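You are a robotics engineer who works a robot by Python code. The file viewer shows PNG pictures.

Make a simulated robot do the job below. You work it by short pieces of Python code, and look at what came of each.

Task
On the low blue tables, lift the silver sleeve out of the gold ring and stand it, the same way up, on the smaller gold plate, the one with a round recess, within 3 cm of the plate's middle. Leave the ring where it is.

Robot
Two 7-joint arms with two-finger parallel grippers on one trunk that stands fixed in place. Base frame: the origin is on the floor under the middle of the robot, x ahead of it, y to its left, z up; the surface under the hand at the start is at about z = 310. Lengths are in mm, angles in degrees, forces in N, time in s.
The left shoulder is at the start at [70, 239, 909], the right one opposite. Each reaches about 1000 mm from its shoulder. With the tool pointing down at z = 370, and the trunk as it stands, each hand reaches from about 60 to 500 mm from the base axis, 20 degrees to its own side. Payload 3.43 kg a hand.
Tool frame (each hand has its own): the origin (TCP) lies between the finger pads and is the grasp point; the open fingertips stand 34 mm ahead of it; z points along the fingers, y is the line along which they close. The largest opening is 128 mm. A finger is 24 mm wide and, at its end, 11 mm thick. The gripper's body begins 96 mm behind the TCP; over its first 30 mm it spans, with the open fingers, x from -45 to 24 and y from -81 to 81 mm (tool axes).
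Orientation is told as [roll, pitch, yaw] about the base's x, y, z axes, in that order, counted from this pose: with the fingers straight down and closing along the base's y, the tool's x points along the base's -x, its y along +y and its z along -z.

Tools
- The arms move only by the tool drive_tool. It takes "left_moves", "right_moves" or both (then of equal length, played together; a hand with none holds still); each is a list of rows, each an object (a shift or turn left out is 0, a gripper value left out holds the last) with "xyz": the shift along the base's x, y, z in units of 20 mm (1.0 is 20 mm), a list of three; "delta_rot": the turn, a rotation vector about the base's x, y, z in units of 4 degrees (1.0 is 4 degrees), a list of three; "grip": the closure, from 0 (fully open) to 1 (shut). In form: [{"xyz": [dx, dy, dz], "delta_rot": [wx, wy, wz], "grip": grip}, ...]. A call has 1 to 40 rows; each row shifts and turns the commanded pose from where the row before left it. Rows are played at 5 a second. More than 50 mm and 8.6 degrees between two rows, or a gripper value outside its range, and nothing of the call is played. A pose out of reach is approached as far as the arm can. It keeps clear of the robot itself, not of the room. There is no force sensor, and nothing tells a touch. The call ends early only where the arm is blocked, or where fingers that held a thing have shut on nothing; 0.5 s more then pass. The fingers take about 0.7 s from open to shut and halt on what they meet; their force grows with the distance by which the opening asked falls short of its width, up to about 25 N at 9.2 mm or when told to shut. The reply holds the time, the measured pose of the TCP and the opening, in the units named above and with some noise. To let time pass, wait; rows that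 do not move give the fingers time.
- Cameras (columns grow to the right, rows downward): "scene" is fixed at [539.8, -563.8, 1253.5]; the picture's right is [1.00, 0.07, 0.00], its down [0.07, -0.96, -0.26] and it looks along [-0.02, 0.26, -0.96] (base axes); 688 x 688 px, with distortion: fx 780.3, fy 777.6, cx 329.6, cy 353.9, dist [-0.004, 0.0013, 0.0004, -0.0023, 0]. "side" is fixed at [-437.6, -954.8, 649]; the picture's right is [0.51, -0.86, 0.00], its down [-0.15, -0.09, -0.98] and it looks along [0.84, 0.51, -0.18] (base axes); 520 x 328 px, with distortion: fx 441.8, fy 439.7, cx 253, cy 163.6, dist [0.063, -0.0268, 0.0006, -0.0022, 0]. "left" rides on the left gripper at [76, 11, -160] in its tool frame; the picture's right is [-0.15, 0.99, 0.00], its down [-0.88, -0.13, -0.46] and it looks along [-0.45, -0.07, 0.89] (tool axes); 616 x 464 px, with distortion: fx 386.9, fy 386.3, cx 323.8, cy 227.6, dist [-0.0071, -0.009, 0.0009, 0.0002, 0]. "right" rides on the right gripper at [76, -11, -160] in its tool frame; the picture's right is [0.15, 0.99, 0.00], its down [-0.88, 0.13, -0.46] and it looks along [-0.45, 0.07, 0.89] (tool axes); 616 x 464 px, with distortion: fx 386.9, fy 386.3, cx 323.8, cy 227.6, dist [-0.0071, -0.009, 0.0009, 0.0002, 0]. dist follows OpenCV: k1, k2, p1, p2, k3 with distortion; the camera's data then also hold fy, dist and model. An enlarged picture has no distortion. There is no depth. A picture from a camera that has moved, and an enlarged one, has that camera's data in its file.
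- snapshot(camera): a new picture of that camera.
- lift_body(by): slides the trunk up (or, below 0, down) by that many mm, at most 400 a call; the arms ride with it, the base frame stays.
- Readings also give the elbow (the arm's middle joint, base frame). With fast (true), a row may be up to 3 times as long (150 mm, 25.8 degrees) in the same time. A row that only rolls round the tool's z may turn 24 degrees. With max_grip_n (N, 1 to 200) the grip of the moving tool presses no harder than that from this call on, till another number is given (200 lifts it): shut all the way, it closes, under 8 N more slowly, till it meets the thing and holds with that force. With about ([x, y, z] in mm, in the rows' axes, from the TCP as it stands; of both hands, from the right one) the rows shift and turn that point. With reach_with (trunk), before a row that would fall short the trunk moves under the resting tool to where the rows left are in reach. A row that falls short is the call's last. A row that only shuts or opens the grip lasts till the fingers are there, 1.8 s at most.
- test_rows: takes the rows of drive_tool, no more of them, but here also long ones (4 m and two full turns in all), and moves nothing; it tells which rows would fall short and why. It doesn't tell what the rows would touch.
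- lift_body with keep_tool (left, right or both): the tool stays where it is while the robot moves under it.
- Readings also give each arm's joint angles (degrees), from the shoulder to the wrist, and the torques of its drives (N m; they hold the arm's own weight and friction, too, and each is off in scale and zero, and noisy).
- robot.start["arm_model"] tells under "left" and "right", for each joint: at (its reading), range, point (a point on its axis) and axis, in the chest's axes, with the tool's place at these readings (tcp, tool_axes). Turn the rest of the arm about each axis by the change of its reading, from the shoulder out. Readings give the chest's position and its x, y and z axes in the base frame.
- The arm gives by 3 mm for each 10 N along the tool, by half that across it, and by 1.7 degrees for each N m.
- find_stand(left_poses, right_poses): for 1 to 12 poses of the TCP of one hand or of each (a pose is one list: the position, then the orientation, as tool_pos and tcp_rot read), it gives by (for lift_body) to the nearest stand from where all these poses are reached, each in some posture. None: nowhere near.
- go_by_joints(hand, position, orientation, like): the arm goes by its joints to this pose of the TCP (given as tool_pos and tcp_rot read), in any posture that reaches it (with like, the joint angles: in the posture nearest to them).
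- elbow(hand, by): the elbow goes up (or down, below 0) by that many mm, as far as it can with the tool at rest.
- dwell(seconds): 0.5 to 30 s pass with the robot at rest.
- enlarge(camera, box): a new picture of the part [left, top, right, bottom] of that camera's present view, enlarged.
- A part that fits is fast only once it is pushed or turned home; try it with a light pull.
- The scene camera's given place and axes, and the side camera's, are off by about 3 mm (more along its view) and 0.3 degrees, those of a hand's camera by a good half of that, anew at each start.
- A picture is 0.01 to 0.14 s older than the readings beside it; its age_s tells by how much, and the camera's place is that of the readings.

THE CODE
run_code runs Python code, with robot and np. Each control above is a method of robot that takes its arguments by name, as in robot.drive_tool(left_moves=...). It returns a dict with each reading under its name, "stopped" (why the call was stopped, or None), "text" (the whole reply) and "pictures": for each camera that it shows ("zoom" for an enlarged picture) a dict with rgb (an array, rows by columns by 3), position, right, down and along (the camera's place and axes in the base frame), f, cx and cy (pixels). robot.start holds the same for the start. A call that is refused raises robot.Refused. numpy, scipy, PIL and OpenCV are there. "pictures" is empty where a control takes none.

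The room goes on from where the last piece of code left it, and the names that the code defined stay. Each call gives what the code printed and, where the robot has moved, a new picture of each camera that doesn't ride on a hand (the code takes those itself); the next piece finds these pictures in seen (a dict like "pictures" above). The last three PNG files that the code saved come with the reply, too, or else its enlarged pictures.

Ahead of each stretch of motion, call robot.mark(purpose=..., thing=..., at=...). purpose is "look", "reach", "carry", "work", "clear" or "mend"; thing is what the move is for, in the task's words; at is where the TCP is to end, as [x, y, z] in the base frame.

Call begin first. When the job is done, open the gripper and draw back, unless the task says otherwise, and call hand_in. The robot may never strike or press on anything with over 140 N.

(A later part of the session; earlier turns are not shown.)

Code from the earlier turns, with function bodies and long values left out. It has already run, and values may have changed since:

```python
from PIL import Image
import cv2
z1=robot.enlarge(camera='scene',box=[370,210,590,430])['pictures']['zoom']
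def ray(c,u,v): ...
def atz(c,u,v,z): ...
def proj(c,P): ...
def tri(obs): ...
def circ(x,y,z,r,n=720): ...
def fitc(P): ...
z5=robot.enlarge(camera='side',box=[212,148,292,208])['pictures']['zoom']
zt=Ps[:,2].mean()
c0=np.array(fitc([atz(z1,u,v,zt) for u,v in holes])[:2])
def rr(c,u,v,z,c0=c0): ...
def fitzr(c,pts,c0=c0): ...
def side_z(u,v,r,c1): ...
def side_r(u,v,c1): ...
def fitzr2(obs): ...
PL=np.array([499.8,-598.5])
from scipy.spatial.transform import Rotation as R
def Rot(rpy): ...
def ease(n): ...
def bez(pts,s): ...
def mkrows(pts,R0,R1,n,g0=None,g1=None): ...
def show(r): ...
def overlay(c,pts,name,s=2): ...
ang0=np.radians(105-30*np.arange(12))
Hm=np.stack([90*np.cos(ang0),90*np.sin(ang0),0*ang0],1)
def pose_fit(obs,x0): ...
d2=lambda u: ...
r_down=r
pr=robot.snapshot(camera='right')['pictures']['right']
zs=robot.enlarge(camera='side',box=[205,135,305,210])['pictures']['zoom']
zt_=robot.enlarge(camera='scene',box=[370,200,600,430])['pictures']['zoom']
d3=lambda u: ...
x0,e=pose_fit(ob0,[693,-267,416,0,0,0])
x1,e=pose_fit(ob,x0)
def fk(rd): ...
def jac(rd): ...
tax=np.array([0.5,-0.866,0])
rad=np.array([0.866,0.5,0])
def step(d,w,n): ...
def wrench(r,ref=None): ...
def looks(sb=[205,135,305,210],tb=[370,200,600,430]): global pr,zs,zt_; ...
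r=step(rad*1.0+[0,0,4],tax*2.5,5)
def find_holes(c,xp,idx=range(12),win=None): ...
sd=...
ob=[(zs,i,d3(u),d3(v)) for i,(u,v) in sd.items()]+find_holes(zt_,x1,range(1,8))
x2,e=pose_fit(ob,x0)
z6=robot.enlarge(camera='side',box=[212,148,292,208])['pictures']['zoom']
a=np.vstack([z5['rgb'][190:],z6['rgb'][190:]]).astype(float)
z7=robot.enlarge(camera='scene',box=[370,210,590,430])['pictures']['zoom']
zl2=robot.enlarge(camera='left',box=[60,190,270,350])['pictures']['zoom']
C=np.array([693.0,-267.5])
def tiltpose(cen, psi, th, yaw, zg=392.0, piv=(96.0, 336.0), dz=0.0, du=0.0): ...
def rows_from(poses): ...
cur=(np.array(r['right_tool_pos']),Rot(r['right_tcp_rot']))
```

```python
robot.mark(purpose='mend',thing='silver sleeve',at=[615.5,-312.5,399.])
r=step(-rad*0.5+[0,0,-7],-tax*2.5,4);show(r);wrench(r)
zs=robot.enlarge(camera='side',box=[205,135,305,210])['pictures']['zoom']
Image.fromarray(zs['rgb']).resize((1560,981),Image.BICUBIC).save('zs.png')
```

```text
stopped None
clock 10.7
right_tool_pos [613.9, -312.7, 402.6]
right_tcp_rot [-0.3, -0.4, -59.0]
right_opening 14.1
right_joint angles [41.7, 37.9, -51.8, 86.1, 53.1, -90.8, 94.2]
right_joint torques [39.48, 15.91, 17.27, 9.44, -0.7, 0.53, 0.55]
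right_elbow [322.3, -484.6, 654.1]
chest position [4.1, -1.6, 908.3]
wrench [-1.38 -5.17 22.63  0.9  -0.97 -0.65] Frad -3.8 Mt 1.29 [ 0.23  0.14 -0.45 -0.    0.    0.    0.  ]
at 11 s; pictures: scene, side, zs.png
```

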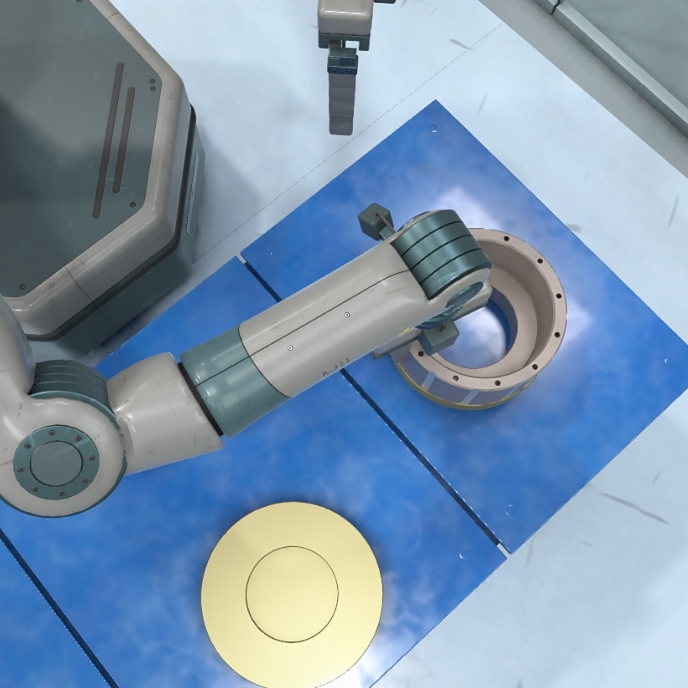

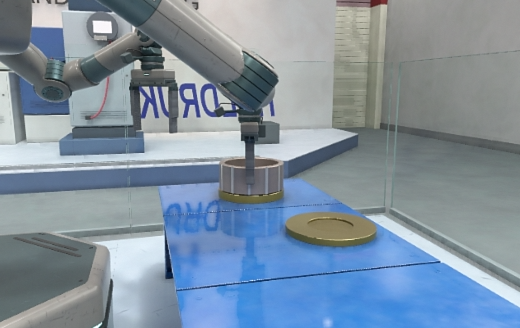

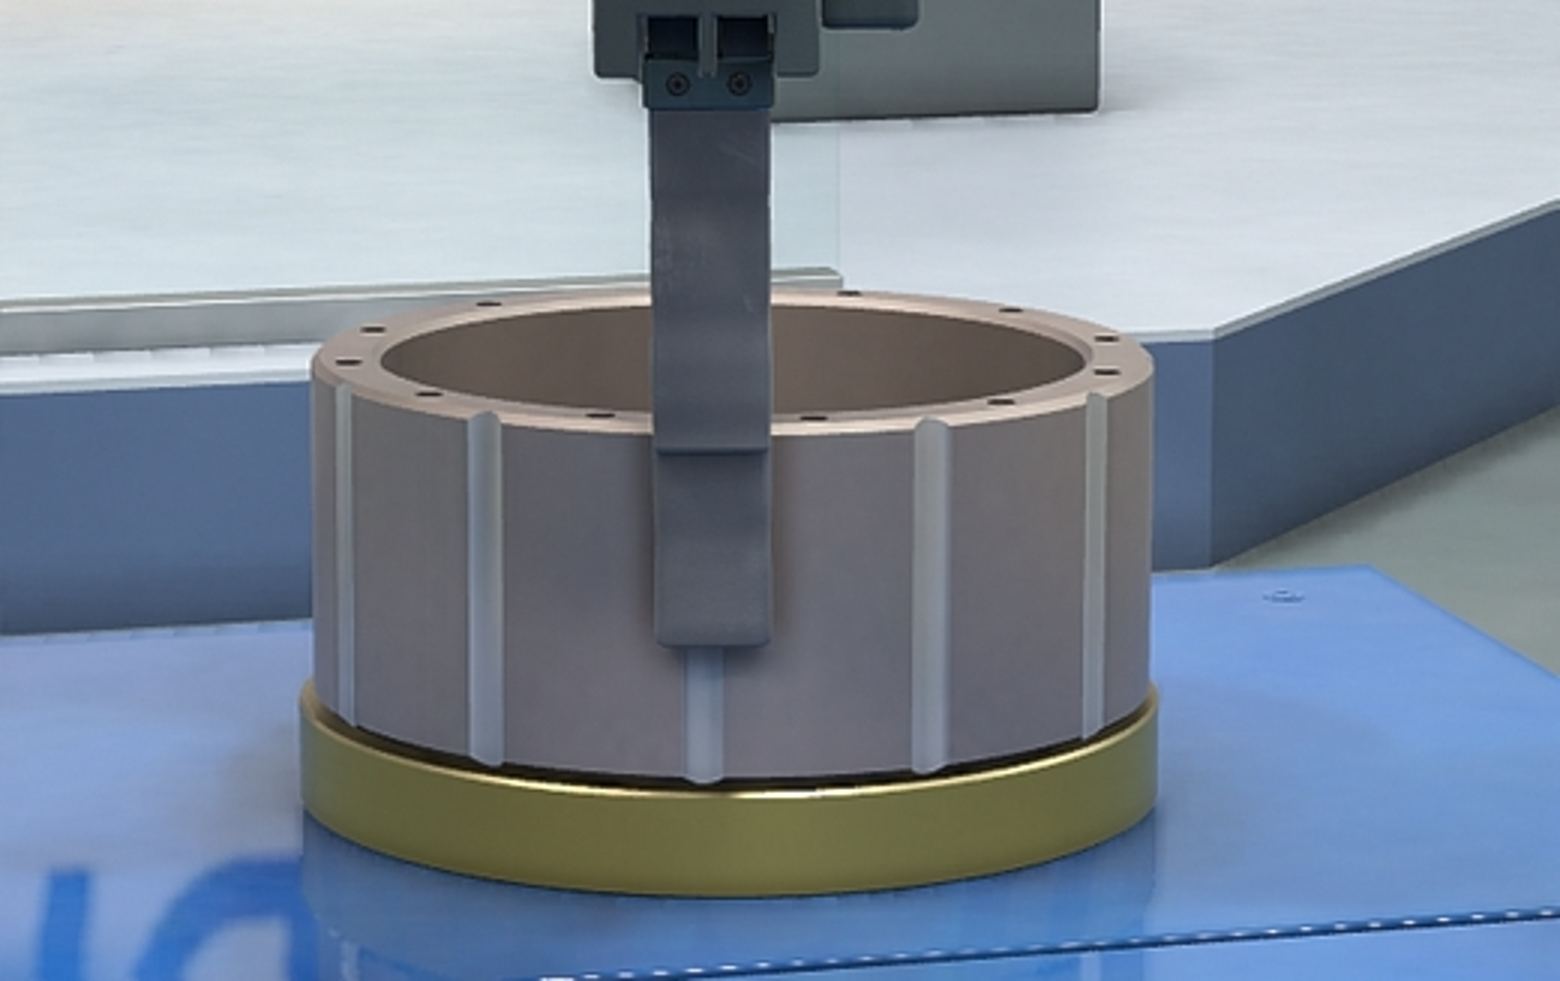

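```python
r=step([0,0,-8.5],[0,0,0],3);show(r);wrench(r)
r=robot.drive_tool(right_moves=[{'grip':0.62}]);show(r)
zt_=robot.enlarge(camera='scene',box=[370,200,600,430])['pictures']['zoom']
hs=find_holes(zt_,x2+[-2,-1,-2.8,0.4,-1.2,0],range(1,8))
Pn=np.array([atz(zt_,u,v,zt) for c,i,u,v in hs]);cc=fitc(Pn);print(cc,np.array(cc[:2])-c0)
rot=np.mean([(np.degrees(np.arctan2(P[1]-cc[1],P[0]-cc[0])-ang0[h[1]])+180)%360-180 for P,h in zip(Pn,hs)]);print(rot)
Cs=C+np.array(cc[:2])-c0
psi=60+rot
pg,Rg2=tiltpose(Cs,psi,0,psi-90)
print(pg)
assert cc[3]<0.5 and np.linalg.norm(Cs-C)<6 and abs(rot)<5
p=np.array(r['right_tool_pos'])
robot.mark(purpose='mend',thing='silver sleeve',at=[float(a) for a in pg])
n=13;s=ease(n);P=bez([p,p+[0,0,90],p+[0,0,110],[pg[0],pg[1],510],[pg[0],pg[1],468]],s)
w=(Rg2*Rot(r['right_tcp_rot']).inv()).as_rotvec(degrees=True)
fr=np.linalg.norm(P[:,:2]-P[0,:2],axis=1);fr/=fr[-1]
print(P.round())
rows=[{'xyz':((P[i+1]-P[i])/20).tolist(),'delta_rot':(w*(fr[i+1]-fr[i])/4).tolist()} for i in range(n)]
print(robot.test_rows(right_moves=rows)['text'])
```

```text
stopped None
clock 11.9
right_tool_pos [614.3, -313.3, 399.4]
right_tcp_rot [-0.1, -0.3, -59.0]
right_opening 14.1
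right_joint angles [41.5, 37.8, -51.6, 85.7, 53.1, -90.2, 93.8]
right_joint torques [31.63, 12.2, 12.1, 4.43, -1.39, 1.37, 0.5]
right_elbow [319.7, -479.2, 655.5]
chest position [3.2, -1.1, 908.7]
wrench [12.13 -1.84 -0.5  -0.05  1.1  -0.63] Frad 9.6 Mt -0.98 [ 0.25  0.16 -0.49 -0.    0.    0.    0.  ]
stopped None
clock 12.7
right_tool_pos [617.4, -313.4, 399.8]
right_tcp_rot [0.0, -0.3, -59.9]
right_opening 49.2
right_joint angles [41.6, 37.5, -51.4, 85.0, 53.0, -90.2, 94.3]
right_joint torques [27.21, 12.45, 9.55, 6.93, 0.09, 0.14, -0.06]
right_elbow [321.8, -479.2, 658.4]
chest position [3.0, -1.5, 907.7]
(np.float64(691.811294377909), np.float64(-267.88759170636547), np.float64(89.99734523828825), np.float64(0.06442316829324897)) [-0.97661485 -2.065734  ]
-2.713082544186997
[ 740.39208956 -194.26156125  392.        ]
[[ 617. -313.  400.]
 [ 617. -313.  403.]
 [ 617. -313.  414.]
 [ 618. -313.  432.]
 [ 620. -311.  454.]
 [ 629. -302.  477.]
 [ 647. -284.  492.]
 [ 669. -264.  498.]
 [ 690. -243.  498.]
 [ 709. -224.  495.]
 [ 725. -209.  489.]
 [ 736. -199.  480.]
 [ 740. -195.  472.]
 [ 740. -194.  468.]]
every row is in reach
at 13 s; pictures: scene, side, 070_zoom.png
```

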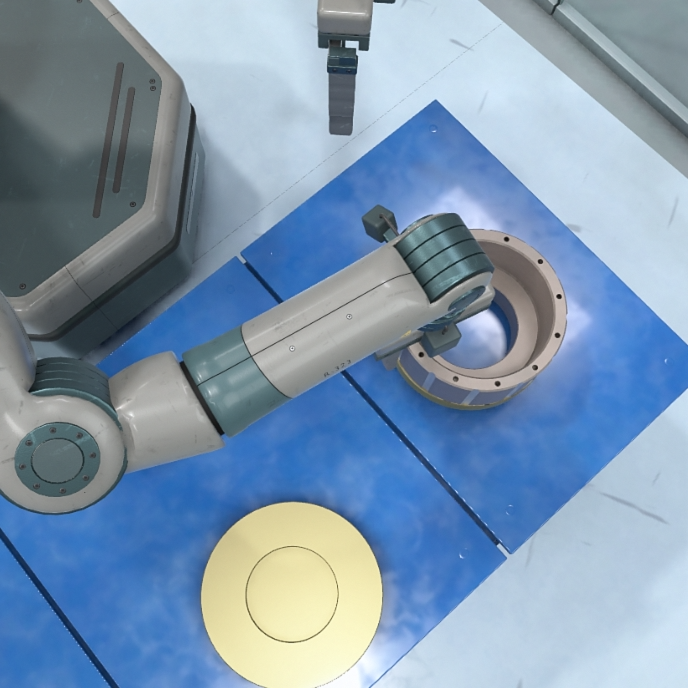

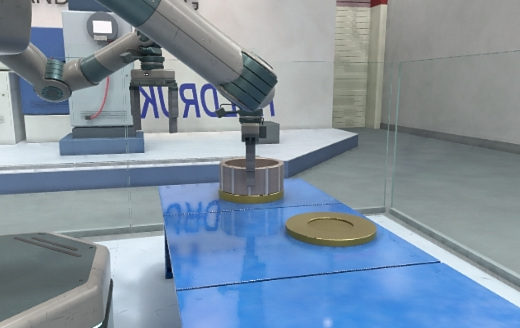

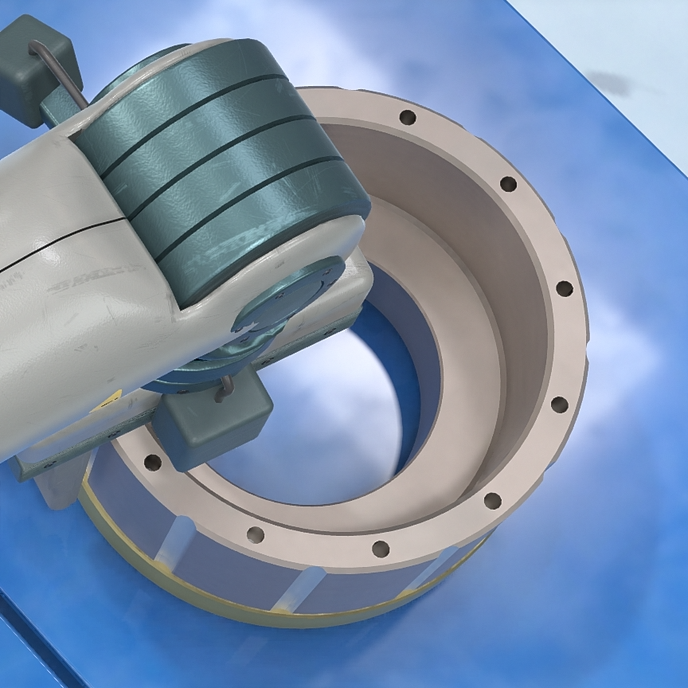

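```python
r=robot.drive_tool(right_moves=rows);show(r)
pr=robot.snapshot(camera='right')['pictures']['right']
xs=np.array([*Cs,415.5,0,0,rot])
Wn=R.from_rotvec(xs[3:],degrees=True).apply(Hm)+xs[:3]
overlay(pr,Wn,'r.png');print((proj(pr,Wn)*2+.5).round())
```

```text
stopped None
clock 15.9
right_tool_pos [740.0, -193.4, 468.8]
right_tcp_rot [0.3, 0.3, -32.6]
right_opening 49.2
right_joint angles [59.7, 18.8, -57.7, 59.8, 55.1, -91.8, 64.6]
right_joint torques [36.94, 2.68, 7.8, 5.25, 0.2, 0.11, -0.03]
right_elbow [436.1, -351.6, 713.6]
chest position [3.4, -1.0, 907.9]
[[583. 104.]
 [651. 275.]
 [628. 427.]
 [540. 529.]
 [413. 573.]
 [271. 556.]
 [134. 479.]
 [ 32. 348.]
 [ -2. 182.]
 [ 61.  23.]
 [222. -62.]
 [424. -30.]]
at 16 s; pictures: scene, side, r.png
```

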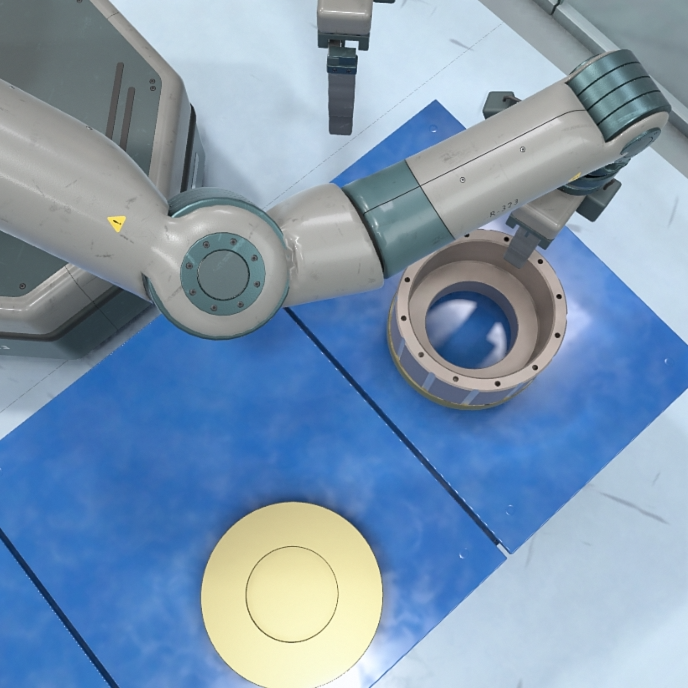

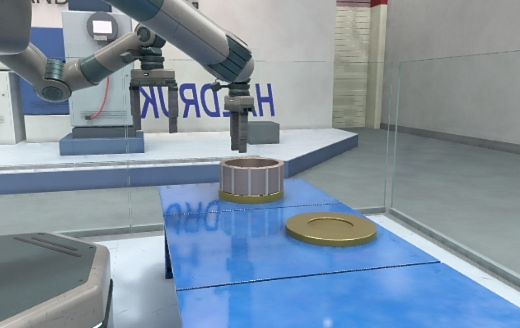

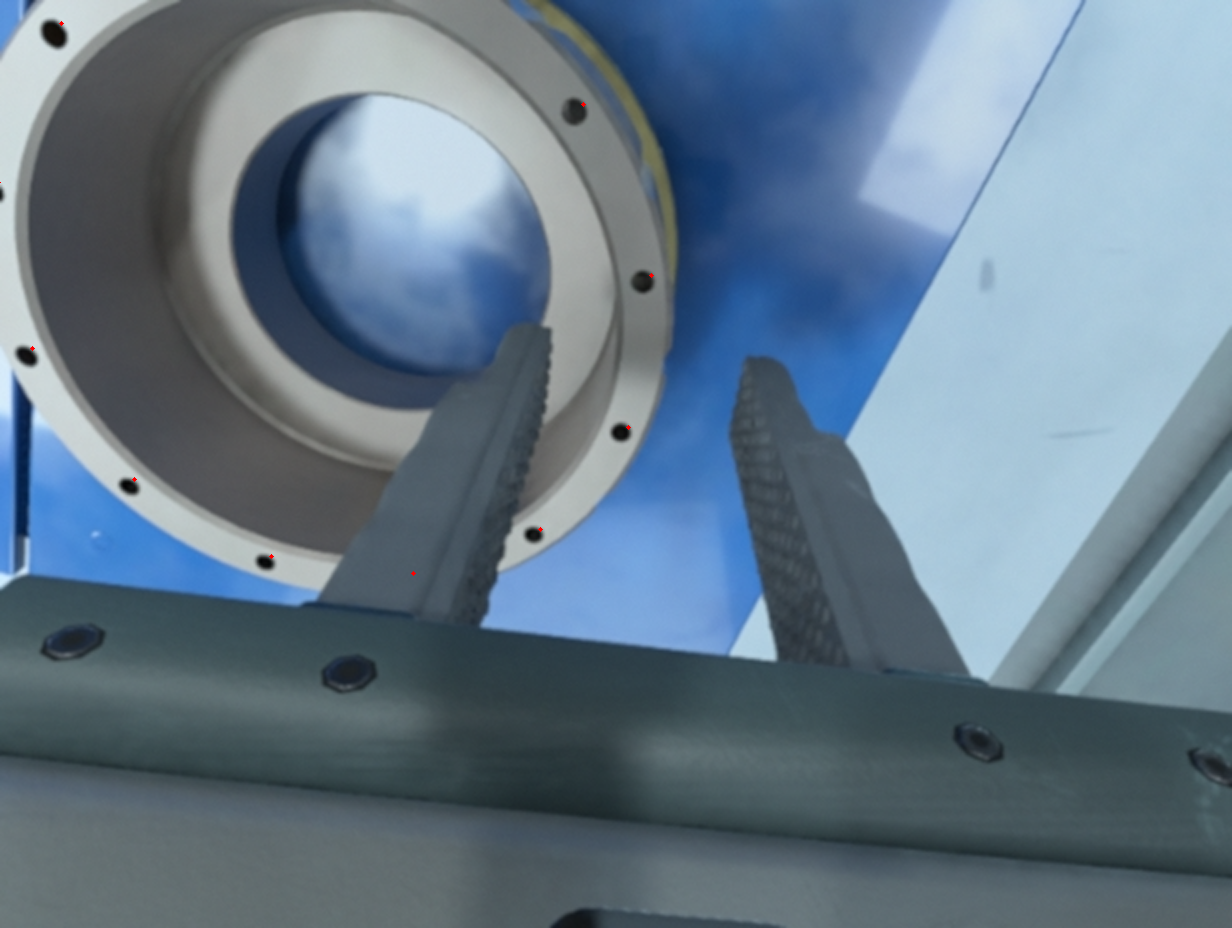

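```python
uu=-np.array([np.cos(np.radians(psi)),np.sin(np.radians(psi)),0]);axx=np.cross([0,0,1],uu)
p=np.array(r['right_tool_pos']);tg=pg-uu*0.5
robot.mark(purpose='reach',thing='silver sleeve',at=[float(a) for a in tg])
r=robot.drive_tool(right_moves=mkrows([p,[tg[0],tg[1],440],tg],Rg2,Rg2,7,0.62,0.68));show(r);r_down=r
if r['stopped'] is None and abs(r['right_tool_pos'][2]-392)<3:
    r=robot.drive_tool(right_moves=[{'grip':1.0}]);show(r);r_grip=r
rad=uu;tax=-axx;wrench(r)
looks();pr_grip=pr
```

```text
stopped None
clock 17.9
right_tool_pos [741.6, -194.0, 391.3]
right_tcp_rot [0.1, 0.0, -32.4]
right_opening 42.4
right_joint angles [56.4, 14.8, -58.4, 48.9, 52.1, -83.2, 59.6]
right_joint torques [36.88, 1.86, 6.61, 6.22, 0.03, 0.19, -0.16]
right_elbow [431.3, -321.5, 687.6]
chest position [5.2, -0.1, 907.6]
stopped None
clock 18.4
right_tool_pos [741.1, -193.9, 391.9]
right_tcp_rot [0.0, 0.2, -33.2]
right_opening 15.5
right_joint angles [56.4, 14.9, -58.3, 49.0, 52.0, -83.4, 60.2]
right_joint torques [37.4, 0.01, 7.6, 8.34, 0.0, 0.59, -0.66]
right_elbow [429.8, -320.7, 690.9]
chest position [5.1, -0.2, 907.5]
wrench [-6.71  1.11  3.51 -0.04 -1.92  0.5 ] Frad 2.7 Mt -1.0 [ 0.33  0.2  -1.04 -0.    0.01  0.01  0.  ]
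at 18 s; pictures: scene, side, r.png, zs.png, zt.png
```

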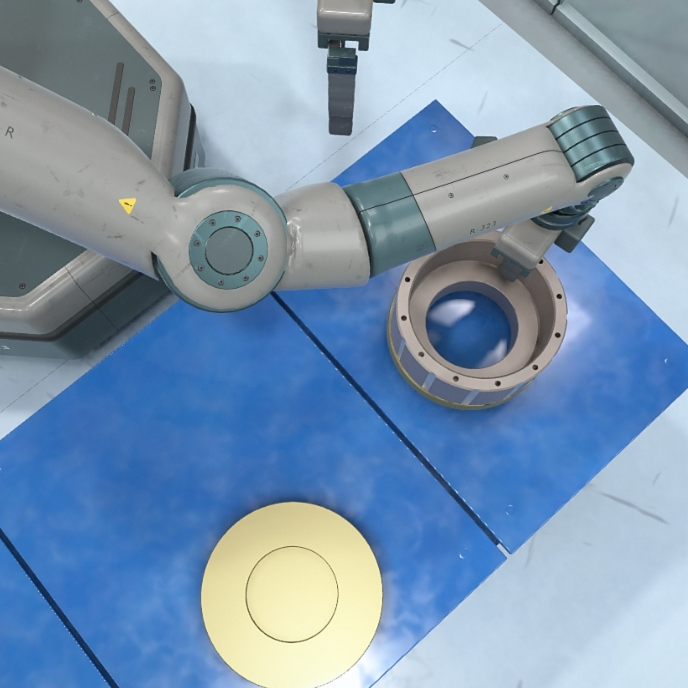

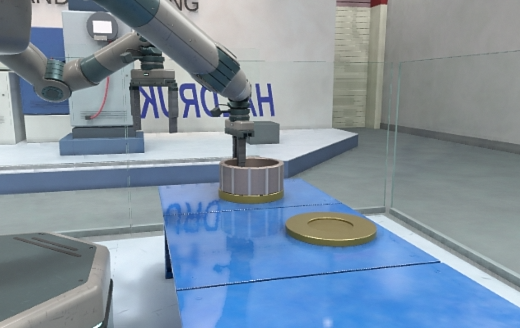

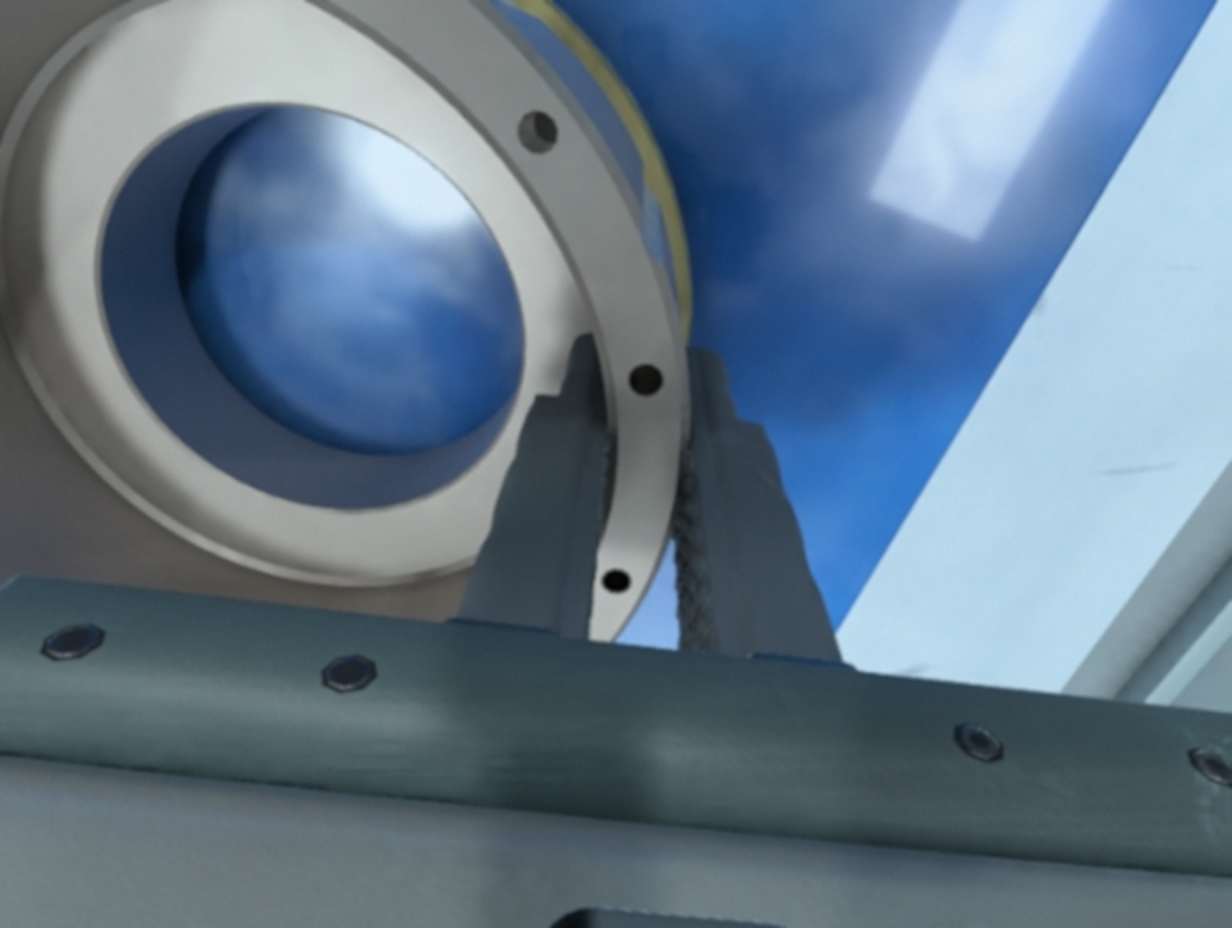

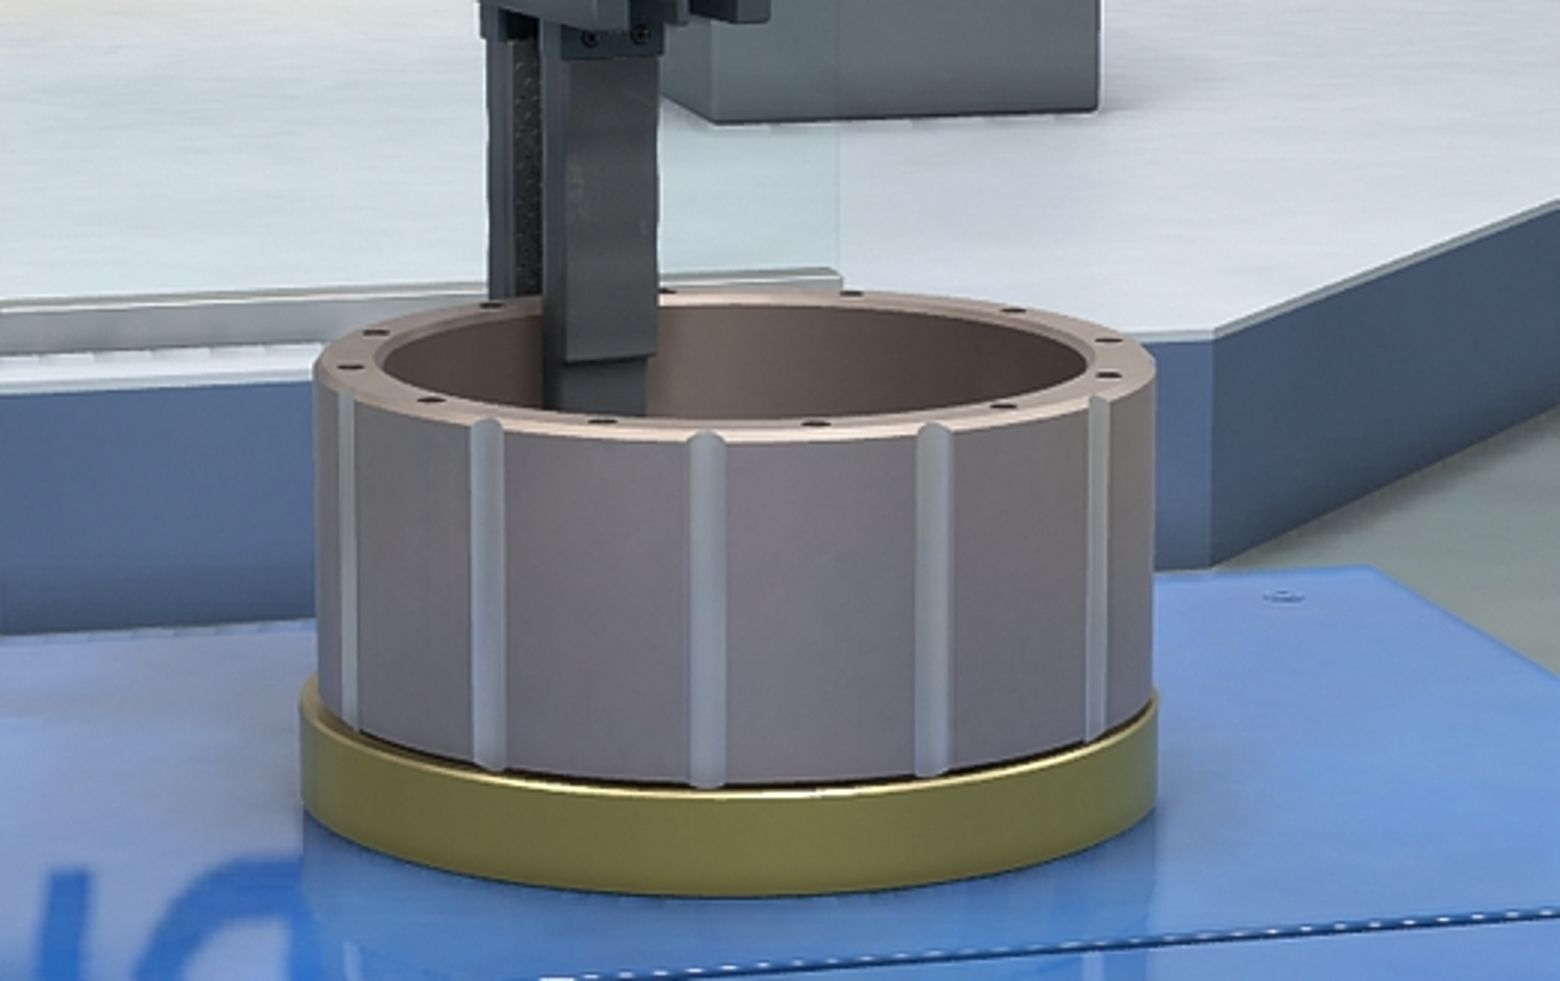

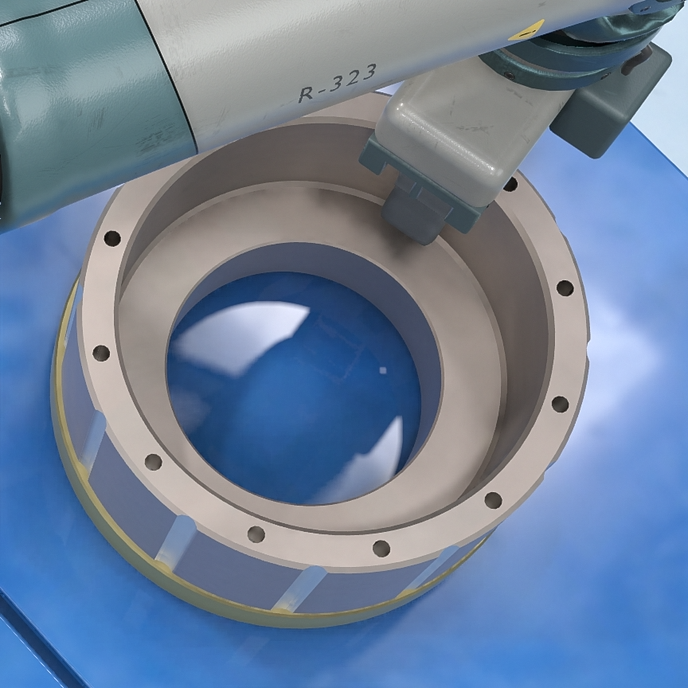

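```python
robot.mark(purpose='carry',thing='silver sleeve',at=[float(PL[0]+89.5*np.cos(np.radians(40))),float(PL[1]+89.5*np.sin(np.radians(40))),407.])
def f1(s):
    k=min(1,s*4)
    return tiltpose(Cs,psi,14*s,psi-90,dz=5*k,du=-2.5*k)
rows=rows_from([f1(s) for s in ease(10)])
r=robot.drive_tool(right_moves=rows);show(r);wrench(r)
cmd=f1(1)
def err(r): print('err pos',(np.array(r['right_tool_pos'])-cmd[0]).round(1),'u',round((np.array(r['right_tool_pos'])-cmd[0])@uu,1),'rot',(Rot(r['right_tcp_rot'])*cmd[1].inv()).as_rotvec(degrees=True).round(2),'tilt',round((Rot(r['right_tcp_rot'])*cmd[1].inv()).as_rotvec(degrees=True)@axx,2))
err(r)
looks([195,120,315,210])
```

```text
stopped None
clock 20.7
right_tool_pos [729.1, -208.4, 435.5]
right_tcp_rot [13.7, 0.6, -33.1]
right_opening 14.8
right_joint angles [51.3, 26.0, -52.4, 68.6, 58.4, -79.7, 62.9]
right_joint torques [47.33, 5.76, 15.14, 12.28, 0.33, 1.2, -0.58]
right_elbow [392.2, -403.9, 678.6]
chest position [5.1, -1.8, 908.1]
wrench [-17.86  -7.42  23.56   1.37  -4.14  -0.26] Frad 15.9 Mt -3.39 [ 0.82  0.57 -1.98 -0.    0.02  0.02  0.01]
err pos [-2.3 -0.2 -4.7] u 1.4 rot [ 0.07  0.67 -0.39] tilt -0.3
at 21 s; pictures: scene, side, r.png, zs.png, zt.png
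```

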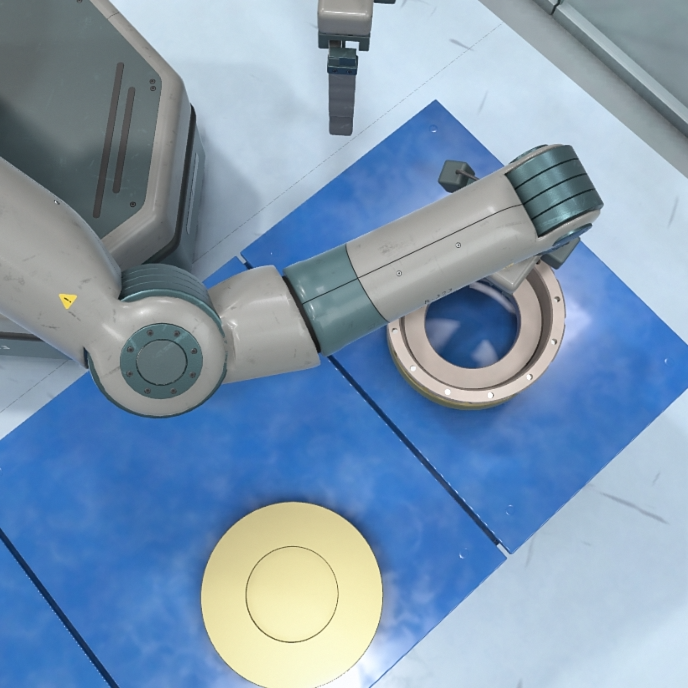

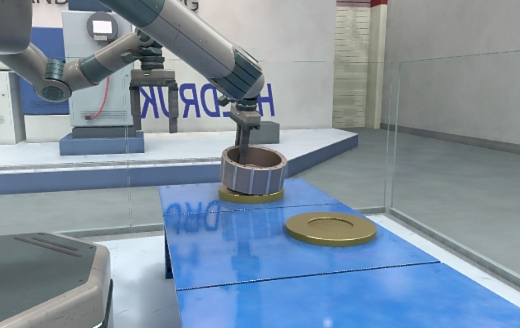

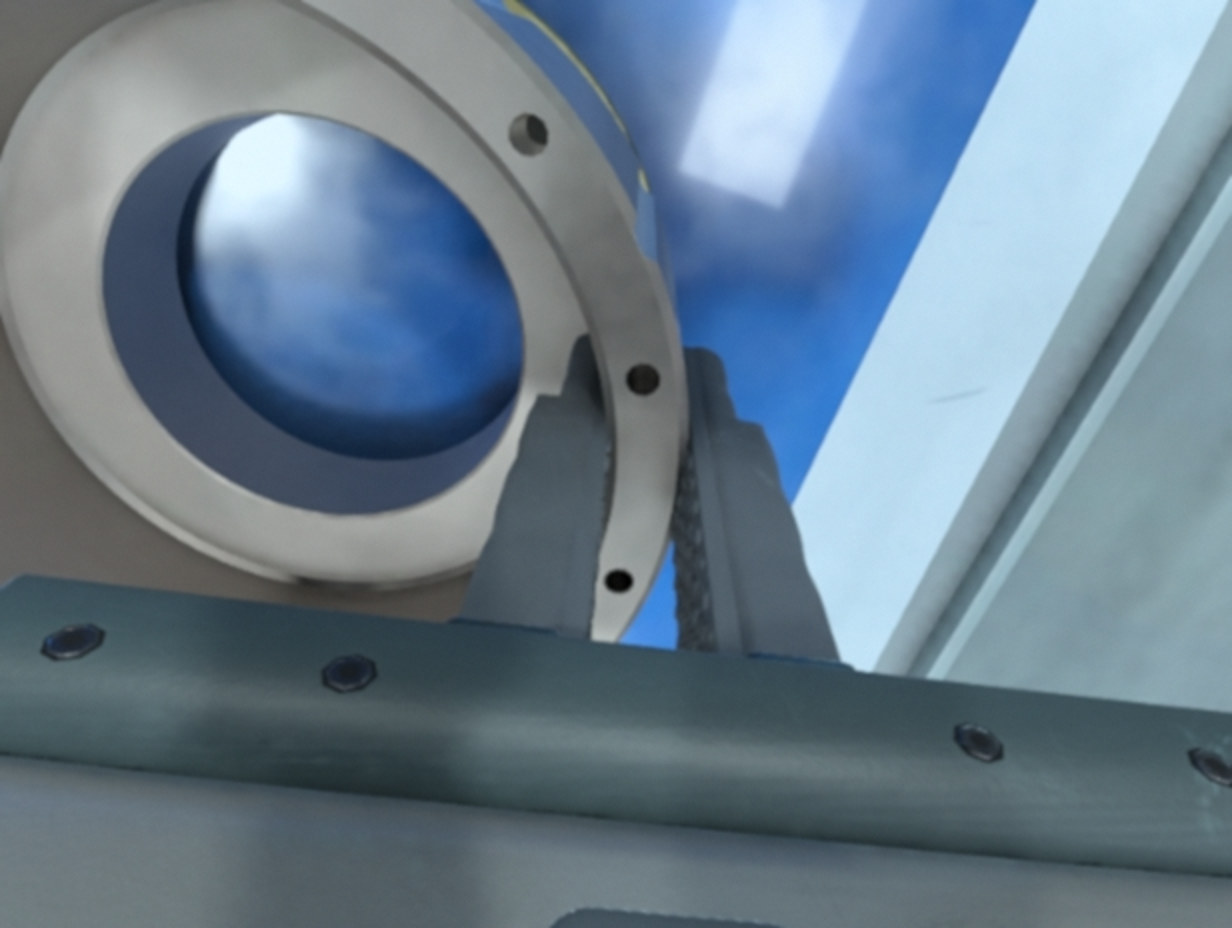

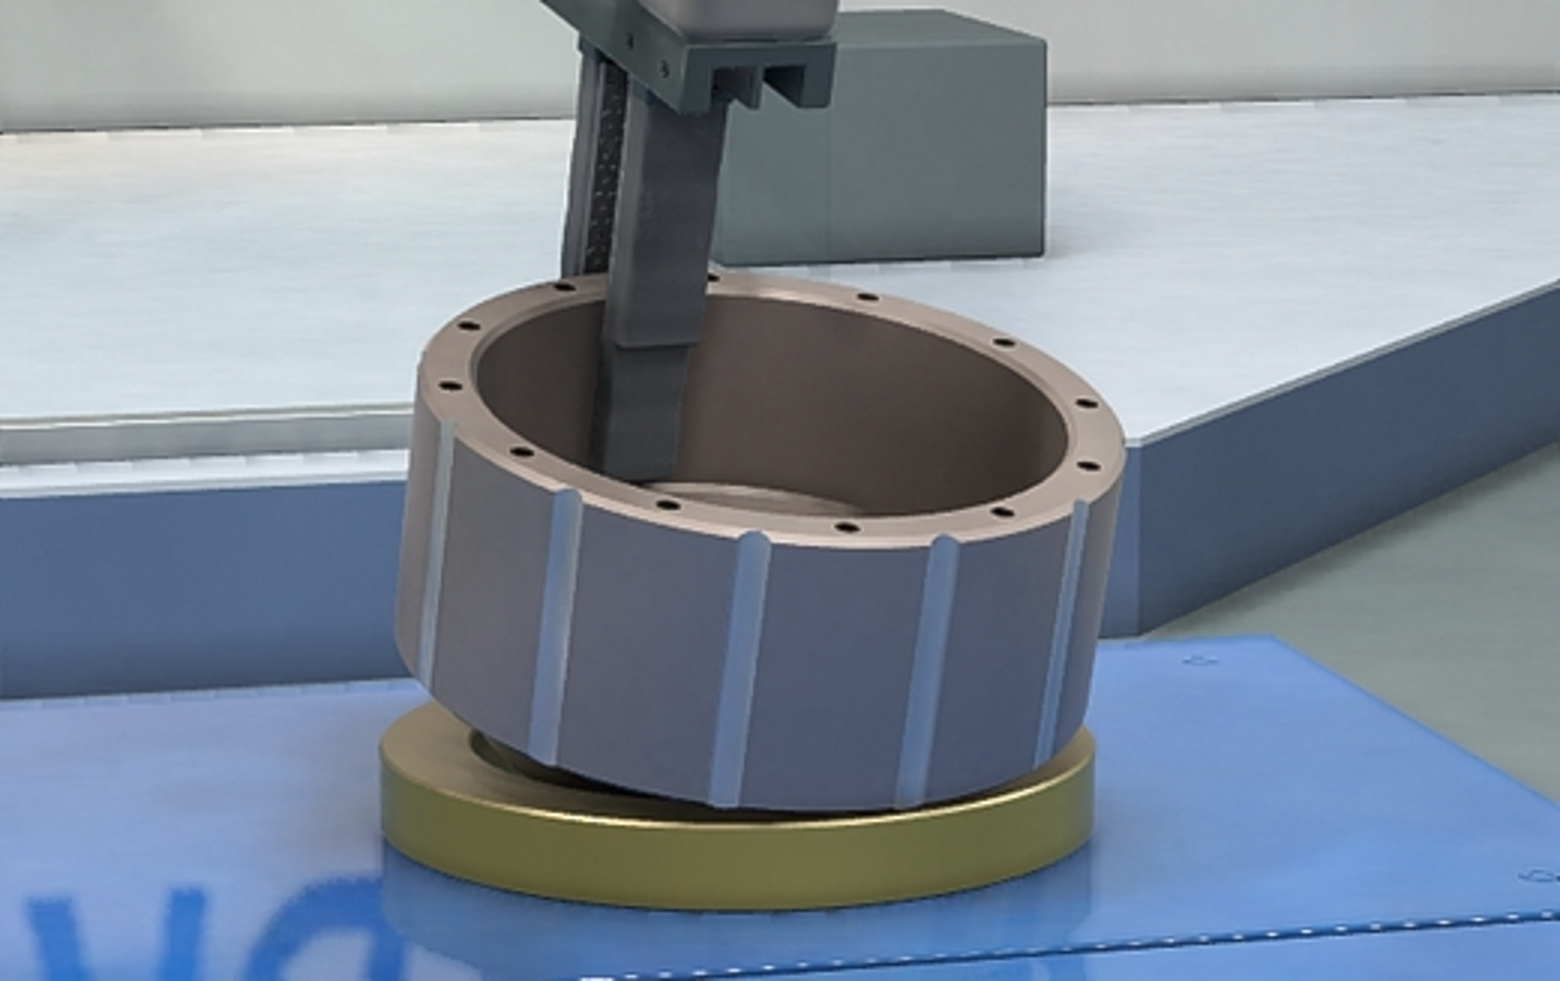

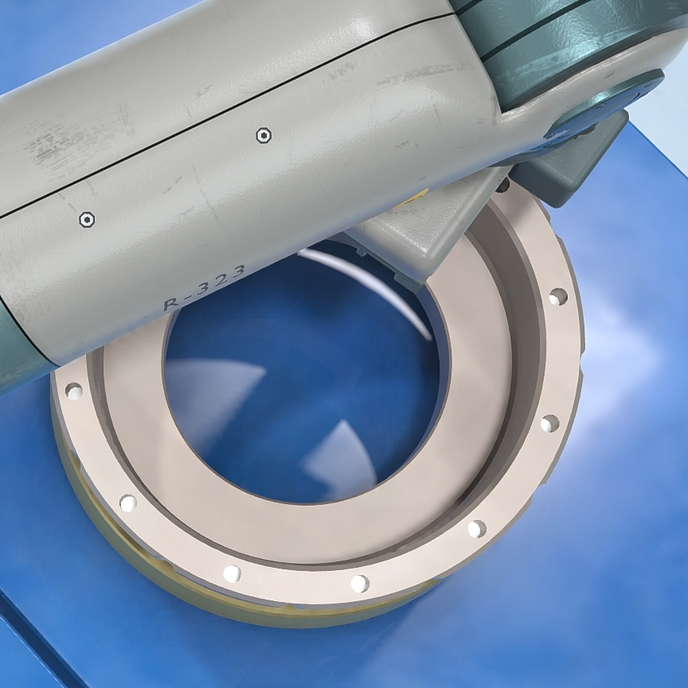

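```python
sd={0:(468,326),1:(564,287),3:(867,297),4:(1004,342),5:(1086,403),6:(1087,465),7:(1001,512),8:(846,527),9:(668,505),10:(521,452),11:(450,386)}
sc={3:(557,297),4:(549.5,424),5:(477.5,529),6:(360,583.5),7:(232,574),8:(127.5,503.5),9:(74,391.5)}
ob=[(zs,i,d3(u),d3(v)) for i,(u,v) in sd.items()]+[(zt_,i,u,v) for i,(u,v) in sc.items()]
bias=np.array([*C,415.5])-x0[:3]
def report(xp,cen):
    Rs=R.from_rotvec(xp[3:],degrees=True);n=Rs.apply([0,0,1]);top=xp[:3]+bias
    th=np.degrees(np.arccos(n[2]));d=np.array([0,0,-1.])+n*n[2];d/=np.linalg.norm(d)
    print('tilt',th.round(2),'toward',np.degrees(np.arctan2(n[1],n[0])).round(1),'top',top.round(1))
    for nm,rr_,h in (('shoulder',96,79.5),('foot',70,101.5),('foot centre',0,101.5)):
        q=top-n*h+d*rr_;e=q-[*cen,0];print(nm,q.round(1),'r',np.linalg.norm(e[:2]).round(1))
def inhand(xp,r):
    Rh=Rot(r['right_tcp_rot']);return Rh.inv().apply(xp[:3]+bias-r['right_tool_pos']),Rh.inv()*R.from_rotvec(xp[3:],degrees=True)
def predict(ih,p,Rh):
    return np.r_[Rh.apply(ih[0])+p-bias,(Rh*ih[1]).as_rotvec(degrees=True)]
x3,e=pose_fit(ob,x0);print(e);report(x3,C);ih=inhand(x3,r);print(ih[0].round(1),ih[1].as_rotvec(degrees=True).round(2))
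zl2=robot.enlarge(camera='left',box=[10,180,280,380])['pictures']['zoom']
Image.fromarray(zl2['rgb']).resize((1232,928),Image.BICUBIC).save('zl.png')
for psi2 in (57,45,35,25):
  for TH in (65,70):
    ps=[cmd]+[tiltpose(Cs,psi,t,psi-90,dz=5,du=-3) for t in (30,45,55,TH)]+[tiltpose(Cs,psi,TH,psi-90,dz=40),tiltpose((Cs+PL)/2,(psi+psi2)/2,TH,(psi+psi2)/2-90,dz=40),tiltpose(PL,psi2,TH,psi2-90,dz=30)]+[tiltpose(PL,psi2,t,psi2-90) for t in (TH,45,30,15)]+[tiltpose(PL,psi2,0,psi2-90,dz=15),tiltpose(PL,psi2,0,psi2-90,dz=110)]
    print(psi2,TH,robot.test_rows(right_moves=rows_from(ps))['text'])
```

```text
3.5690884006389467
tilt 13.69 toward -120.9 top [ 680.8 -286.7  436.5]
shoulder [ 642.5 -350.6  336.5] r 97.2
foot [ 658.2 -324.4  321.3] r 66.7
foot centre [ 693.1 -266.1  337.9] r 1.4
[  2.2 -89.1  22.8] [-0.04 -0.05 31.77]
57 65 every row is in reach
57 70 every row is in reach
45 65 every row is in reach
45 70 every row is in reach
35 65 every row is in reach
35 70 every row is in reach
25 65 every row is in reach
25 70 every row is in reach
at 21 s; pictures: scene, side, zl.png
```

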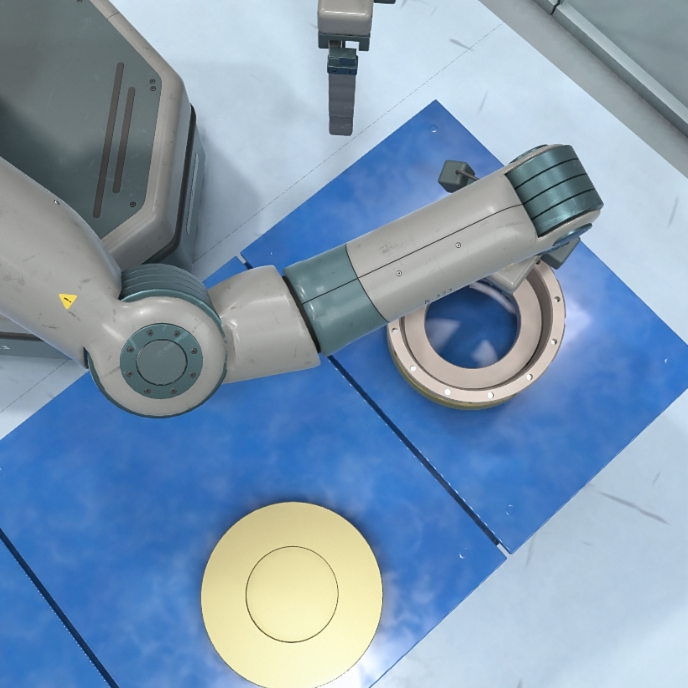

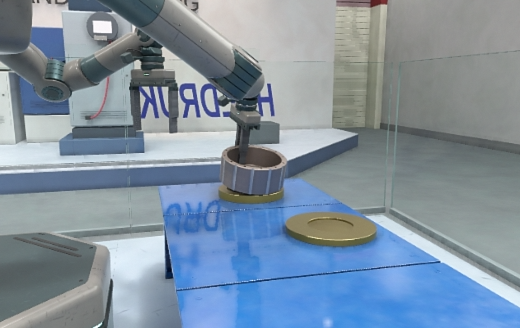

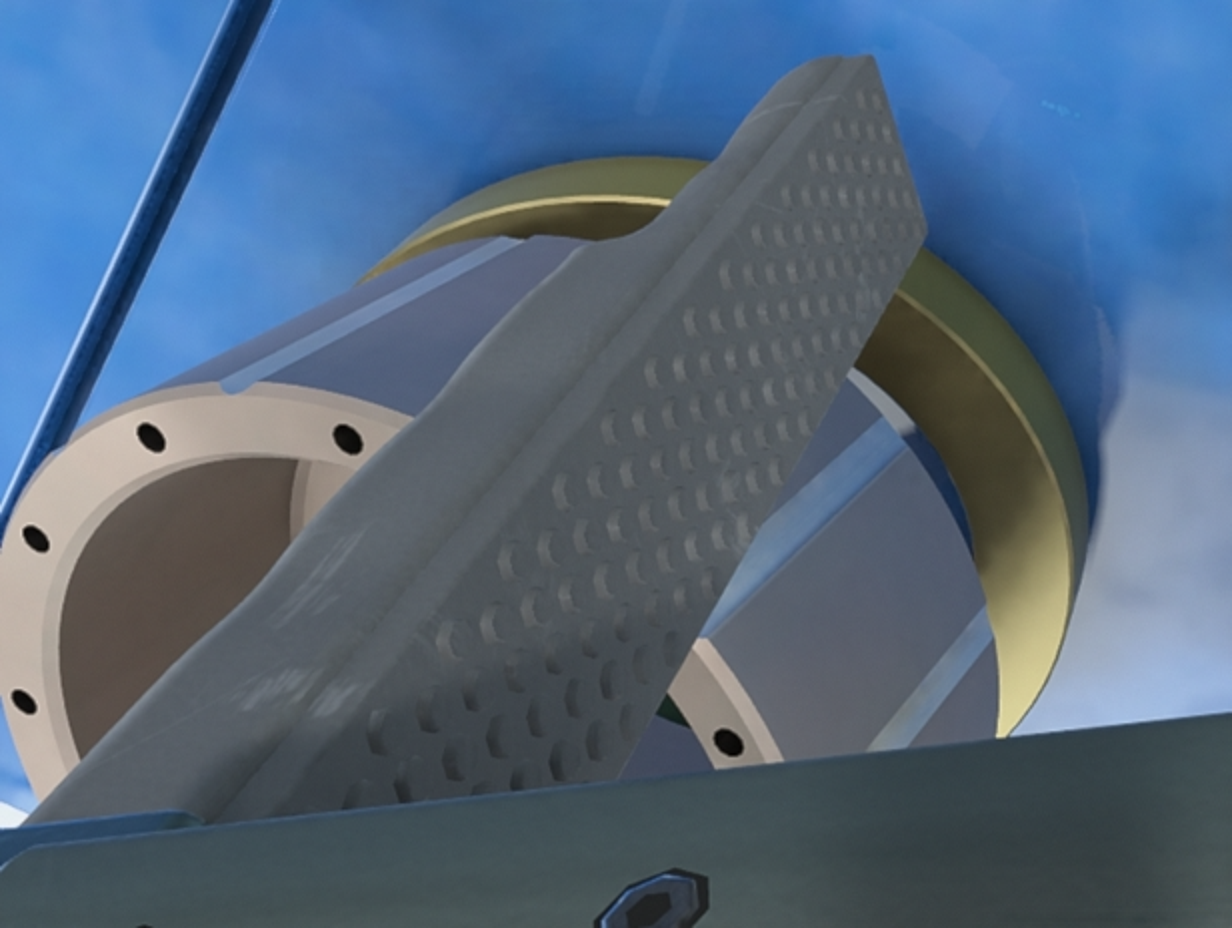

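```python
f2=lambda s: tiltpose(Cs,psi,14+46*s,psi-90,dz=5+2*s,du=-2.5-3.5*s)
r=robot.drive_tool(right_moves=rows_from([f2(s) for s in ease(18)]));show(r)
cmd=f2(1);err(r);x4=predict(ih,np.array(r['right_tool_pos']),Rot(r['right_tcp_rot']));report(x4,C)
looks([185,110,335,210],[340,220,590,470])
```

```text
stopped None
clock 25.9
right_tool_pos [666.1, -308.3, 530.1]
right_tcp_rot [59.9, 0.4, -32.8]
right_opening 14.8
right_joint angles [23.4, 45.7, -21.9, 88.7, 95.8, -54.9, 34.1]
right_joint torques [42.98, 24.11, 23.91, 18.79, 4.4, 2.58, -0.1]
right_elbow [219.0, -538.3, 638.1]
chest position [6.1, -3.8, 909.2]
err pos [-1.2 -0.2 -1.5] u 0.9 rot [ 0.13  0.39 -0.09] tilt -0.1
tilt 59.88 toward -122.6 top [ 632.7 -363.4  464.4]
shoulder [ 643.8 -346.   341.5] r 92.7
foot [ 661.1 -319.   352.9] r 60.6
foot centre [ 680.1 -289.5  413.5] r 25.5
at 26 s; pictures: scene, side, r.png, zs.png, zt.png
```

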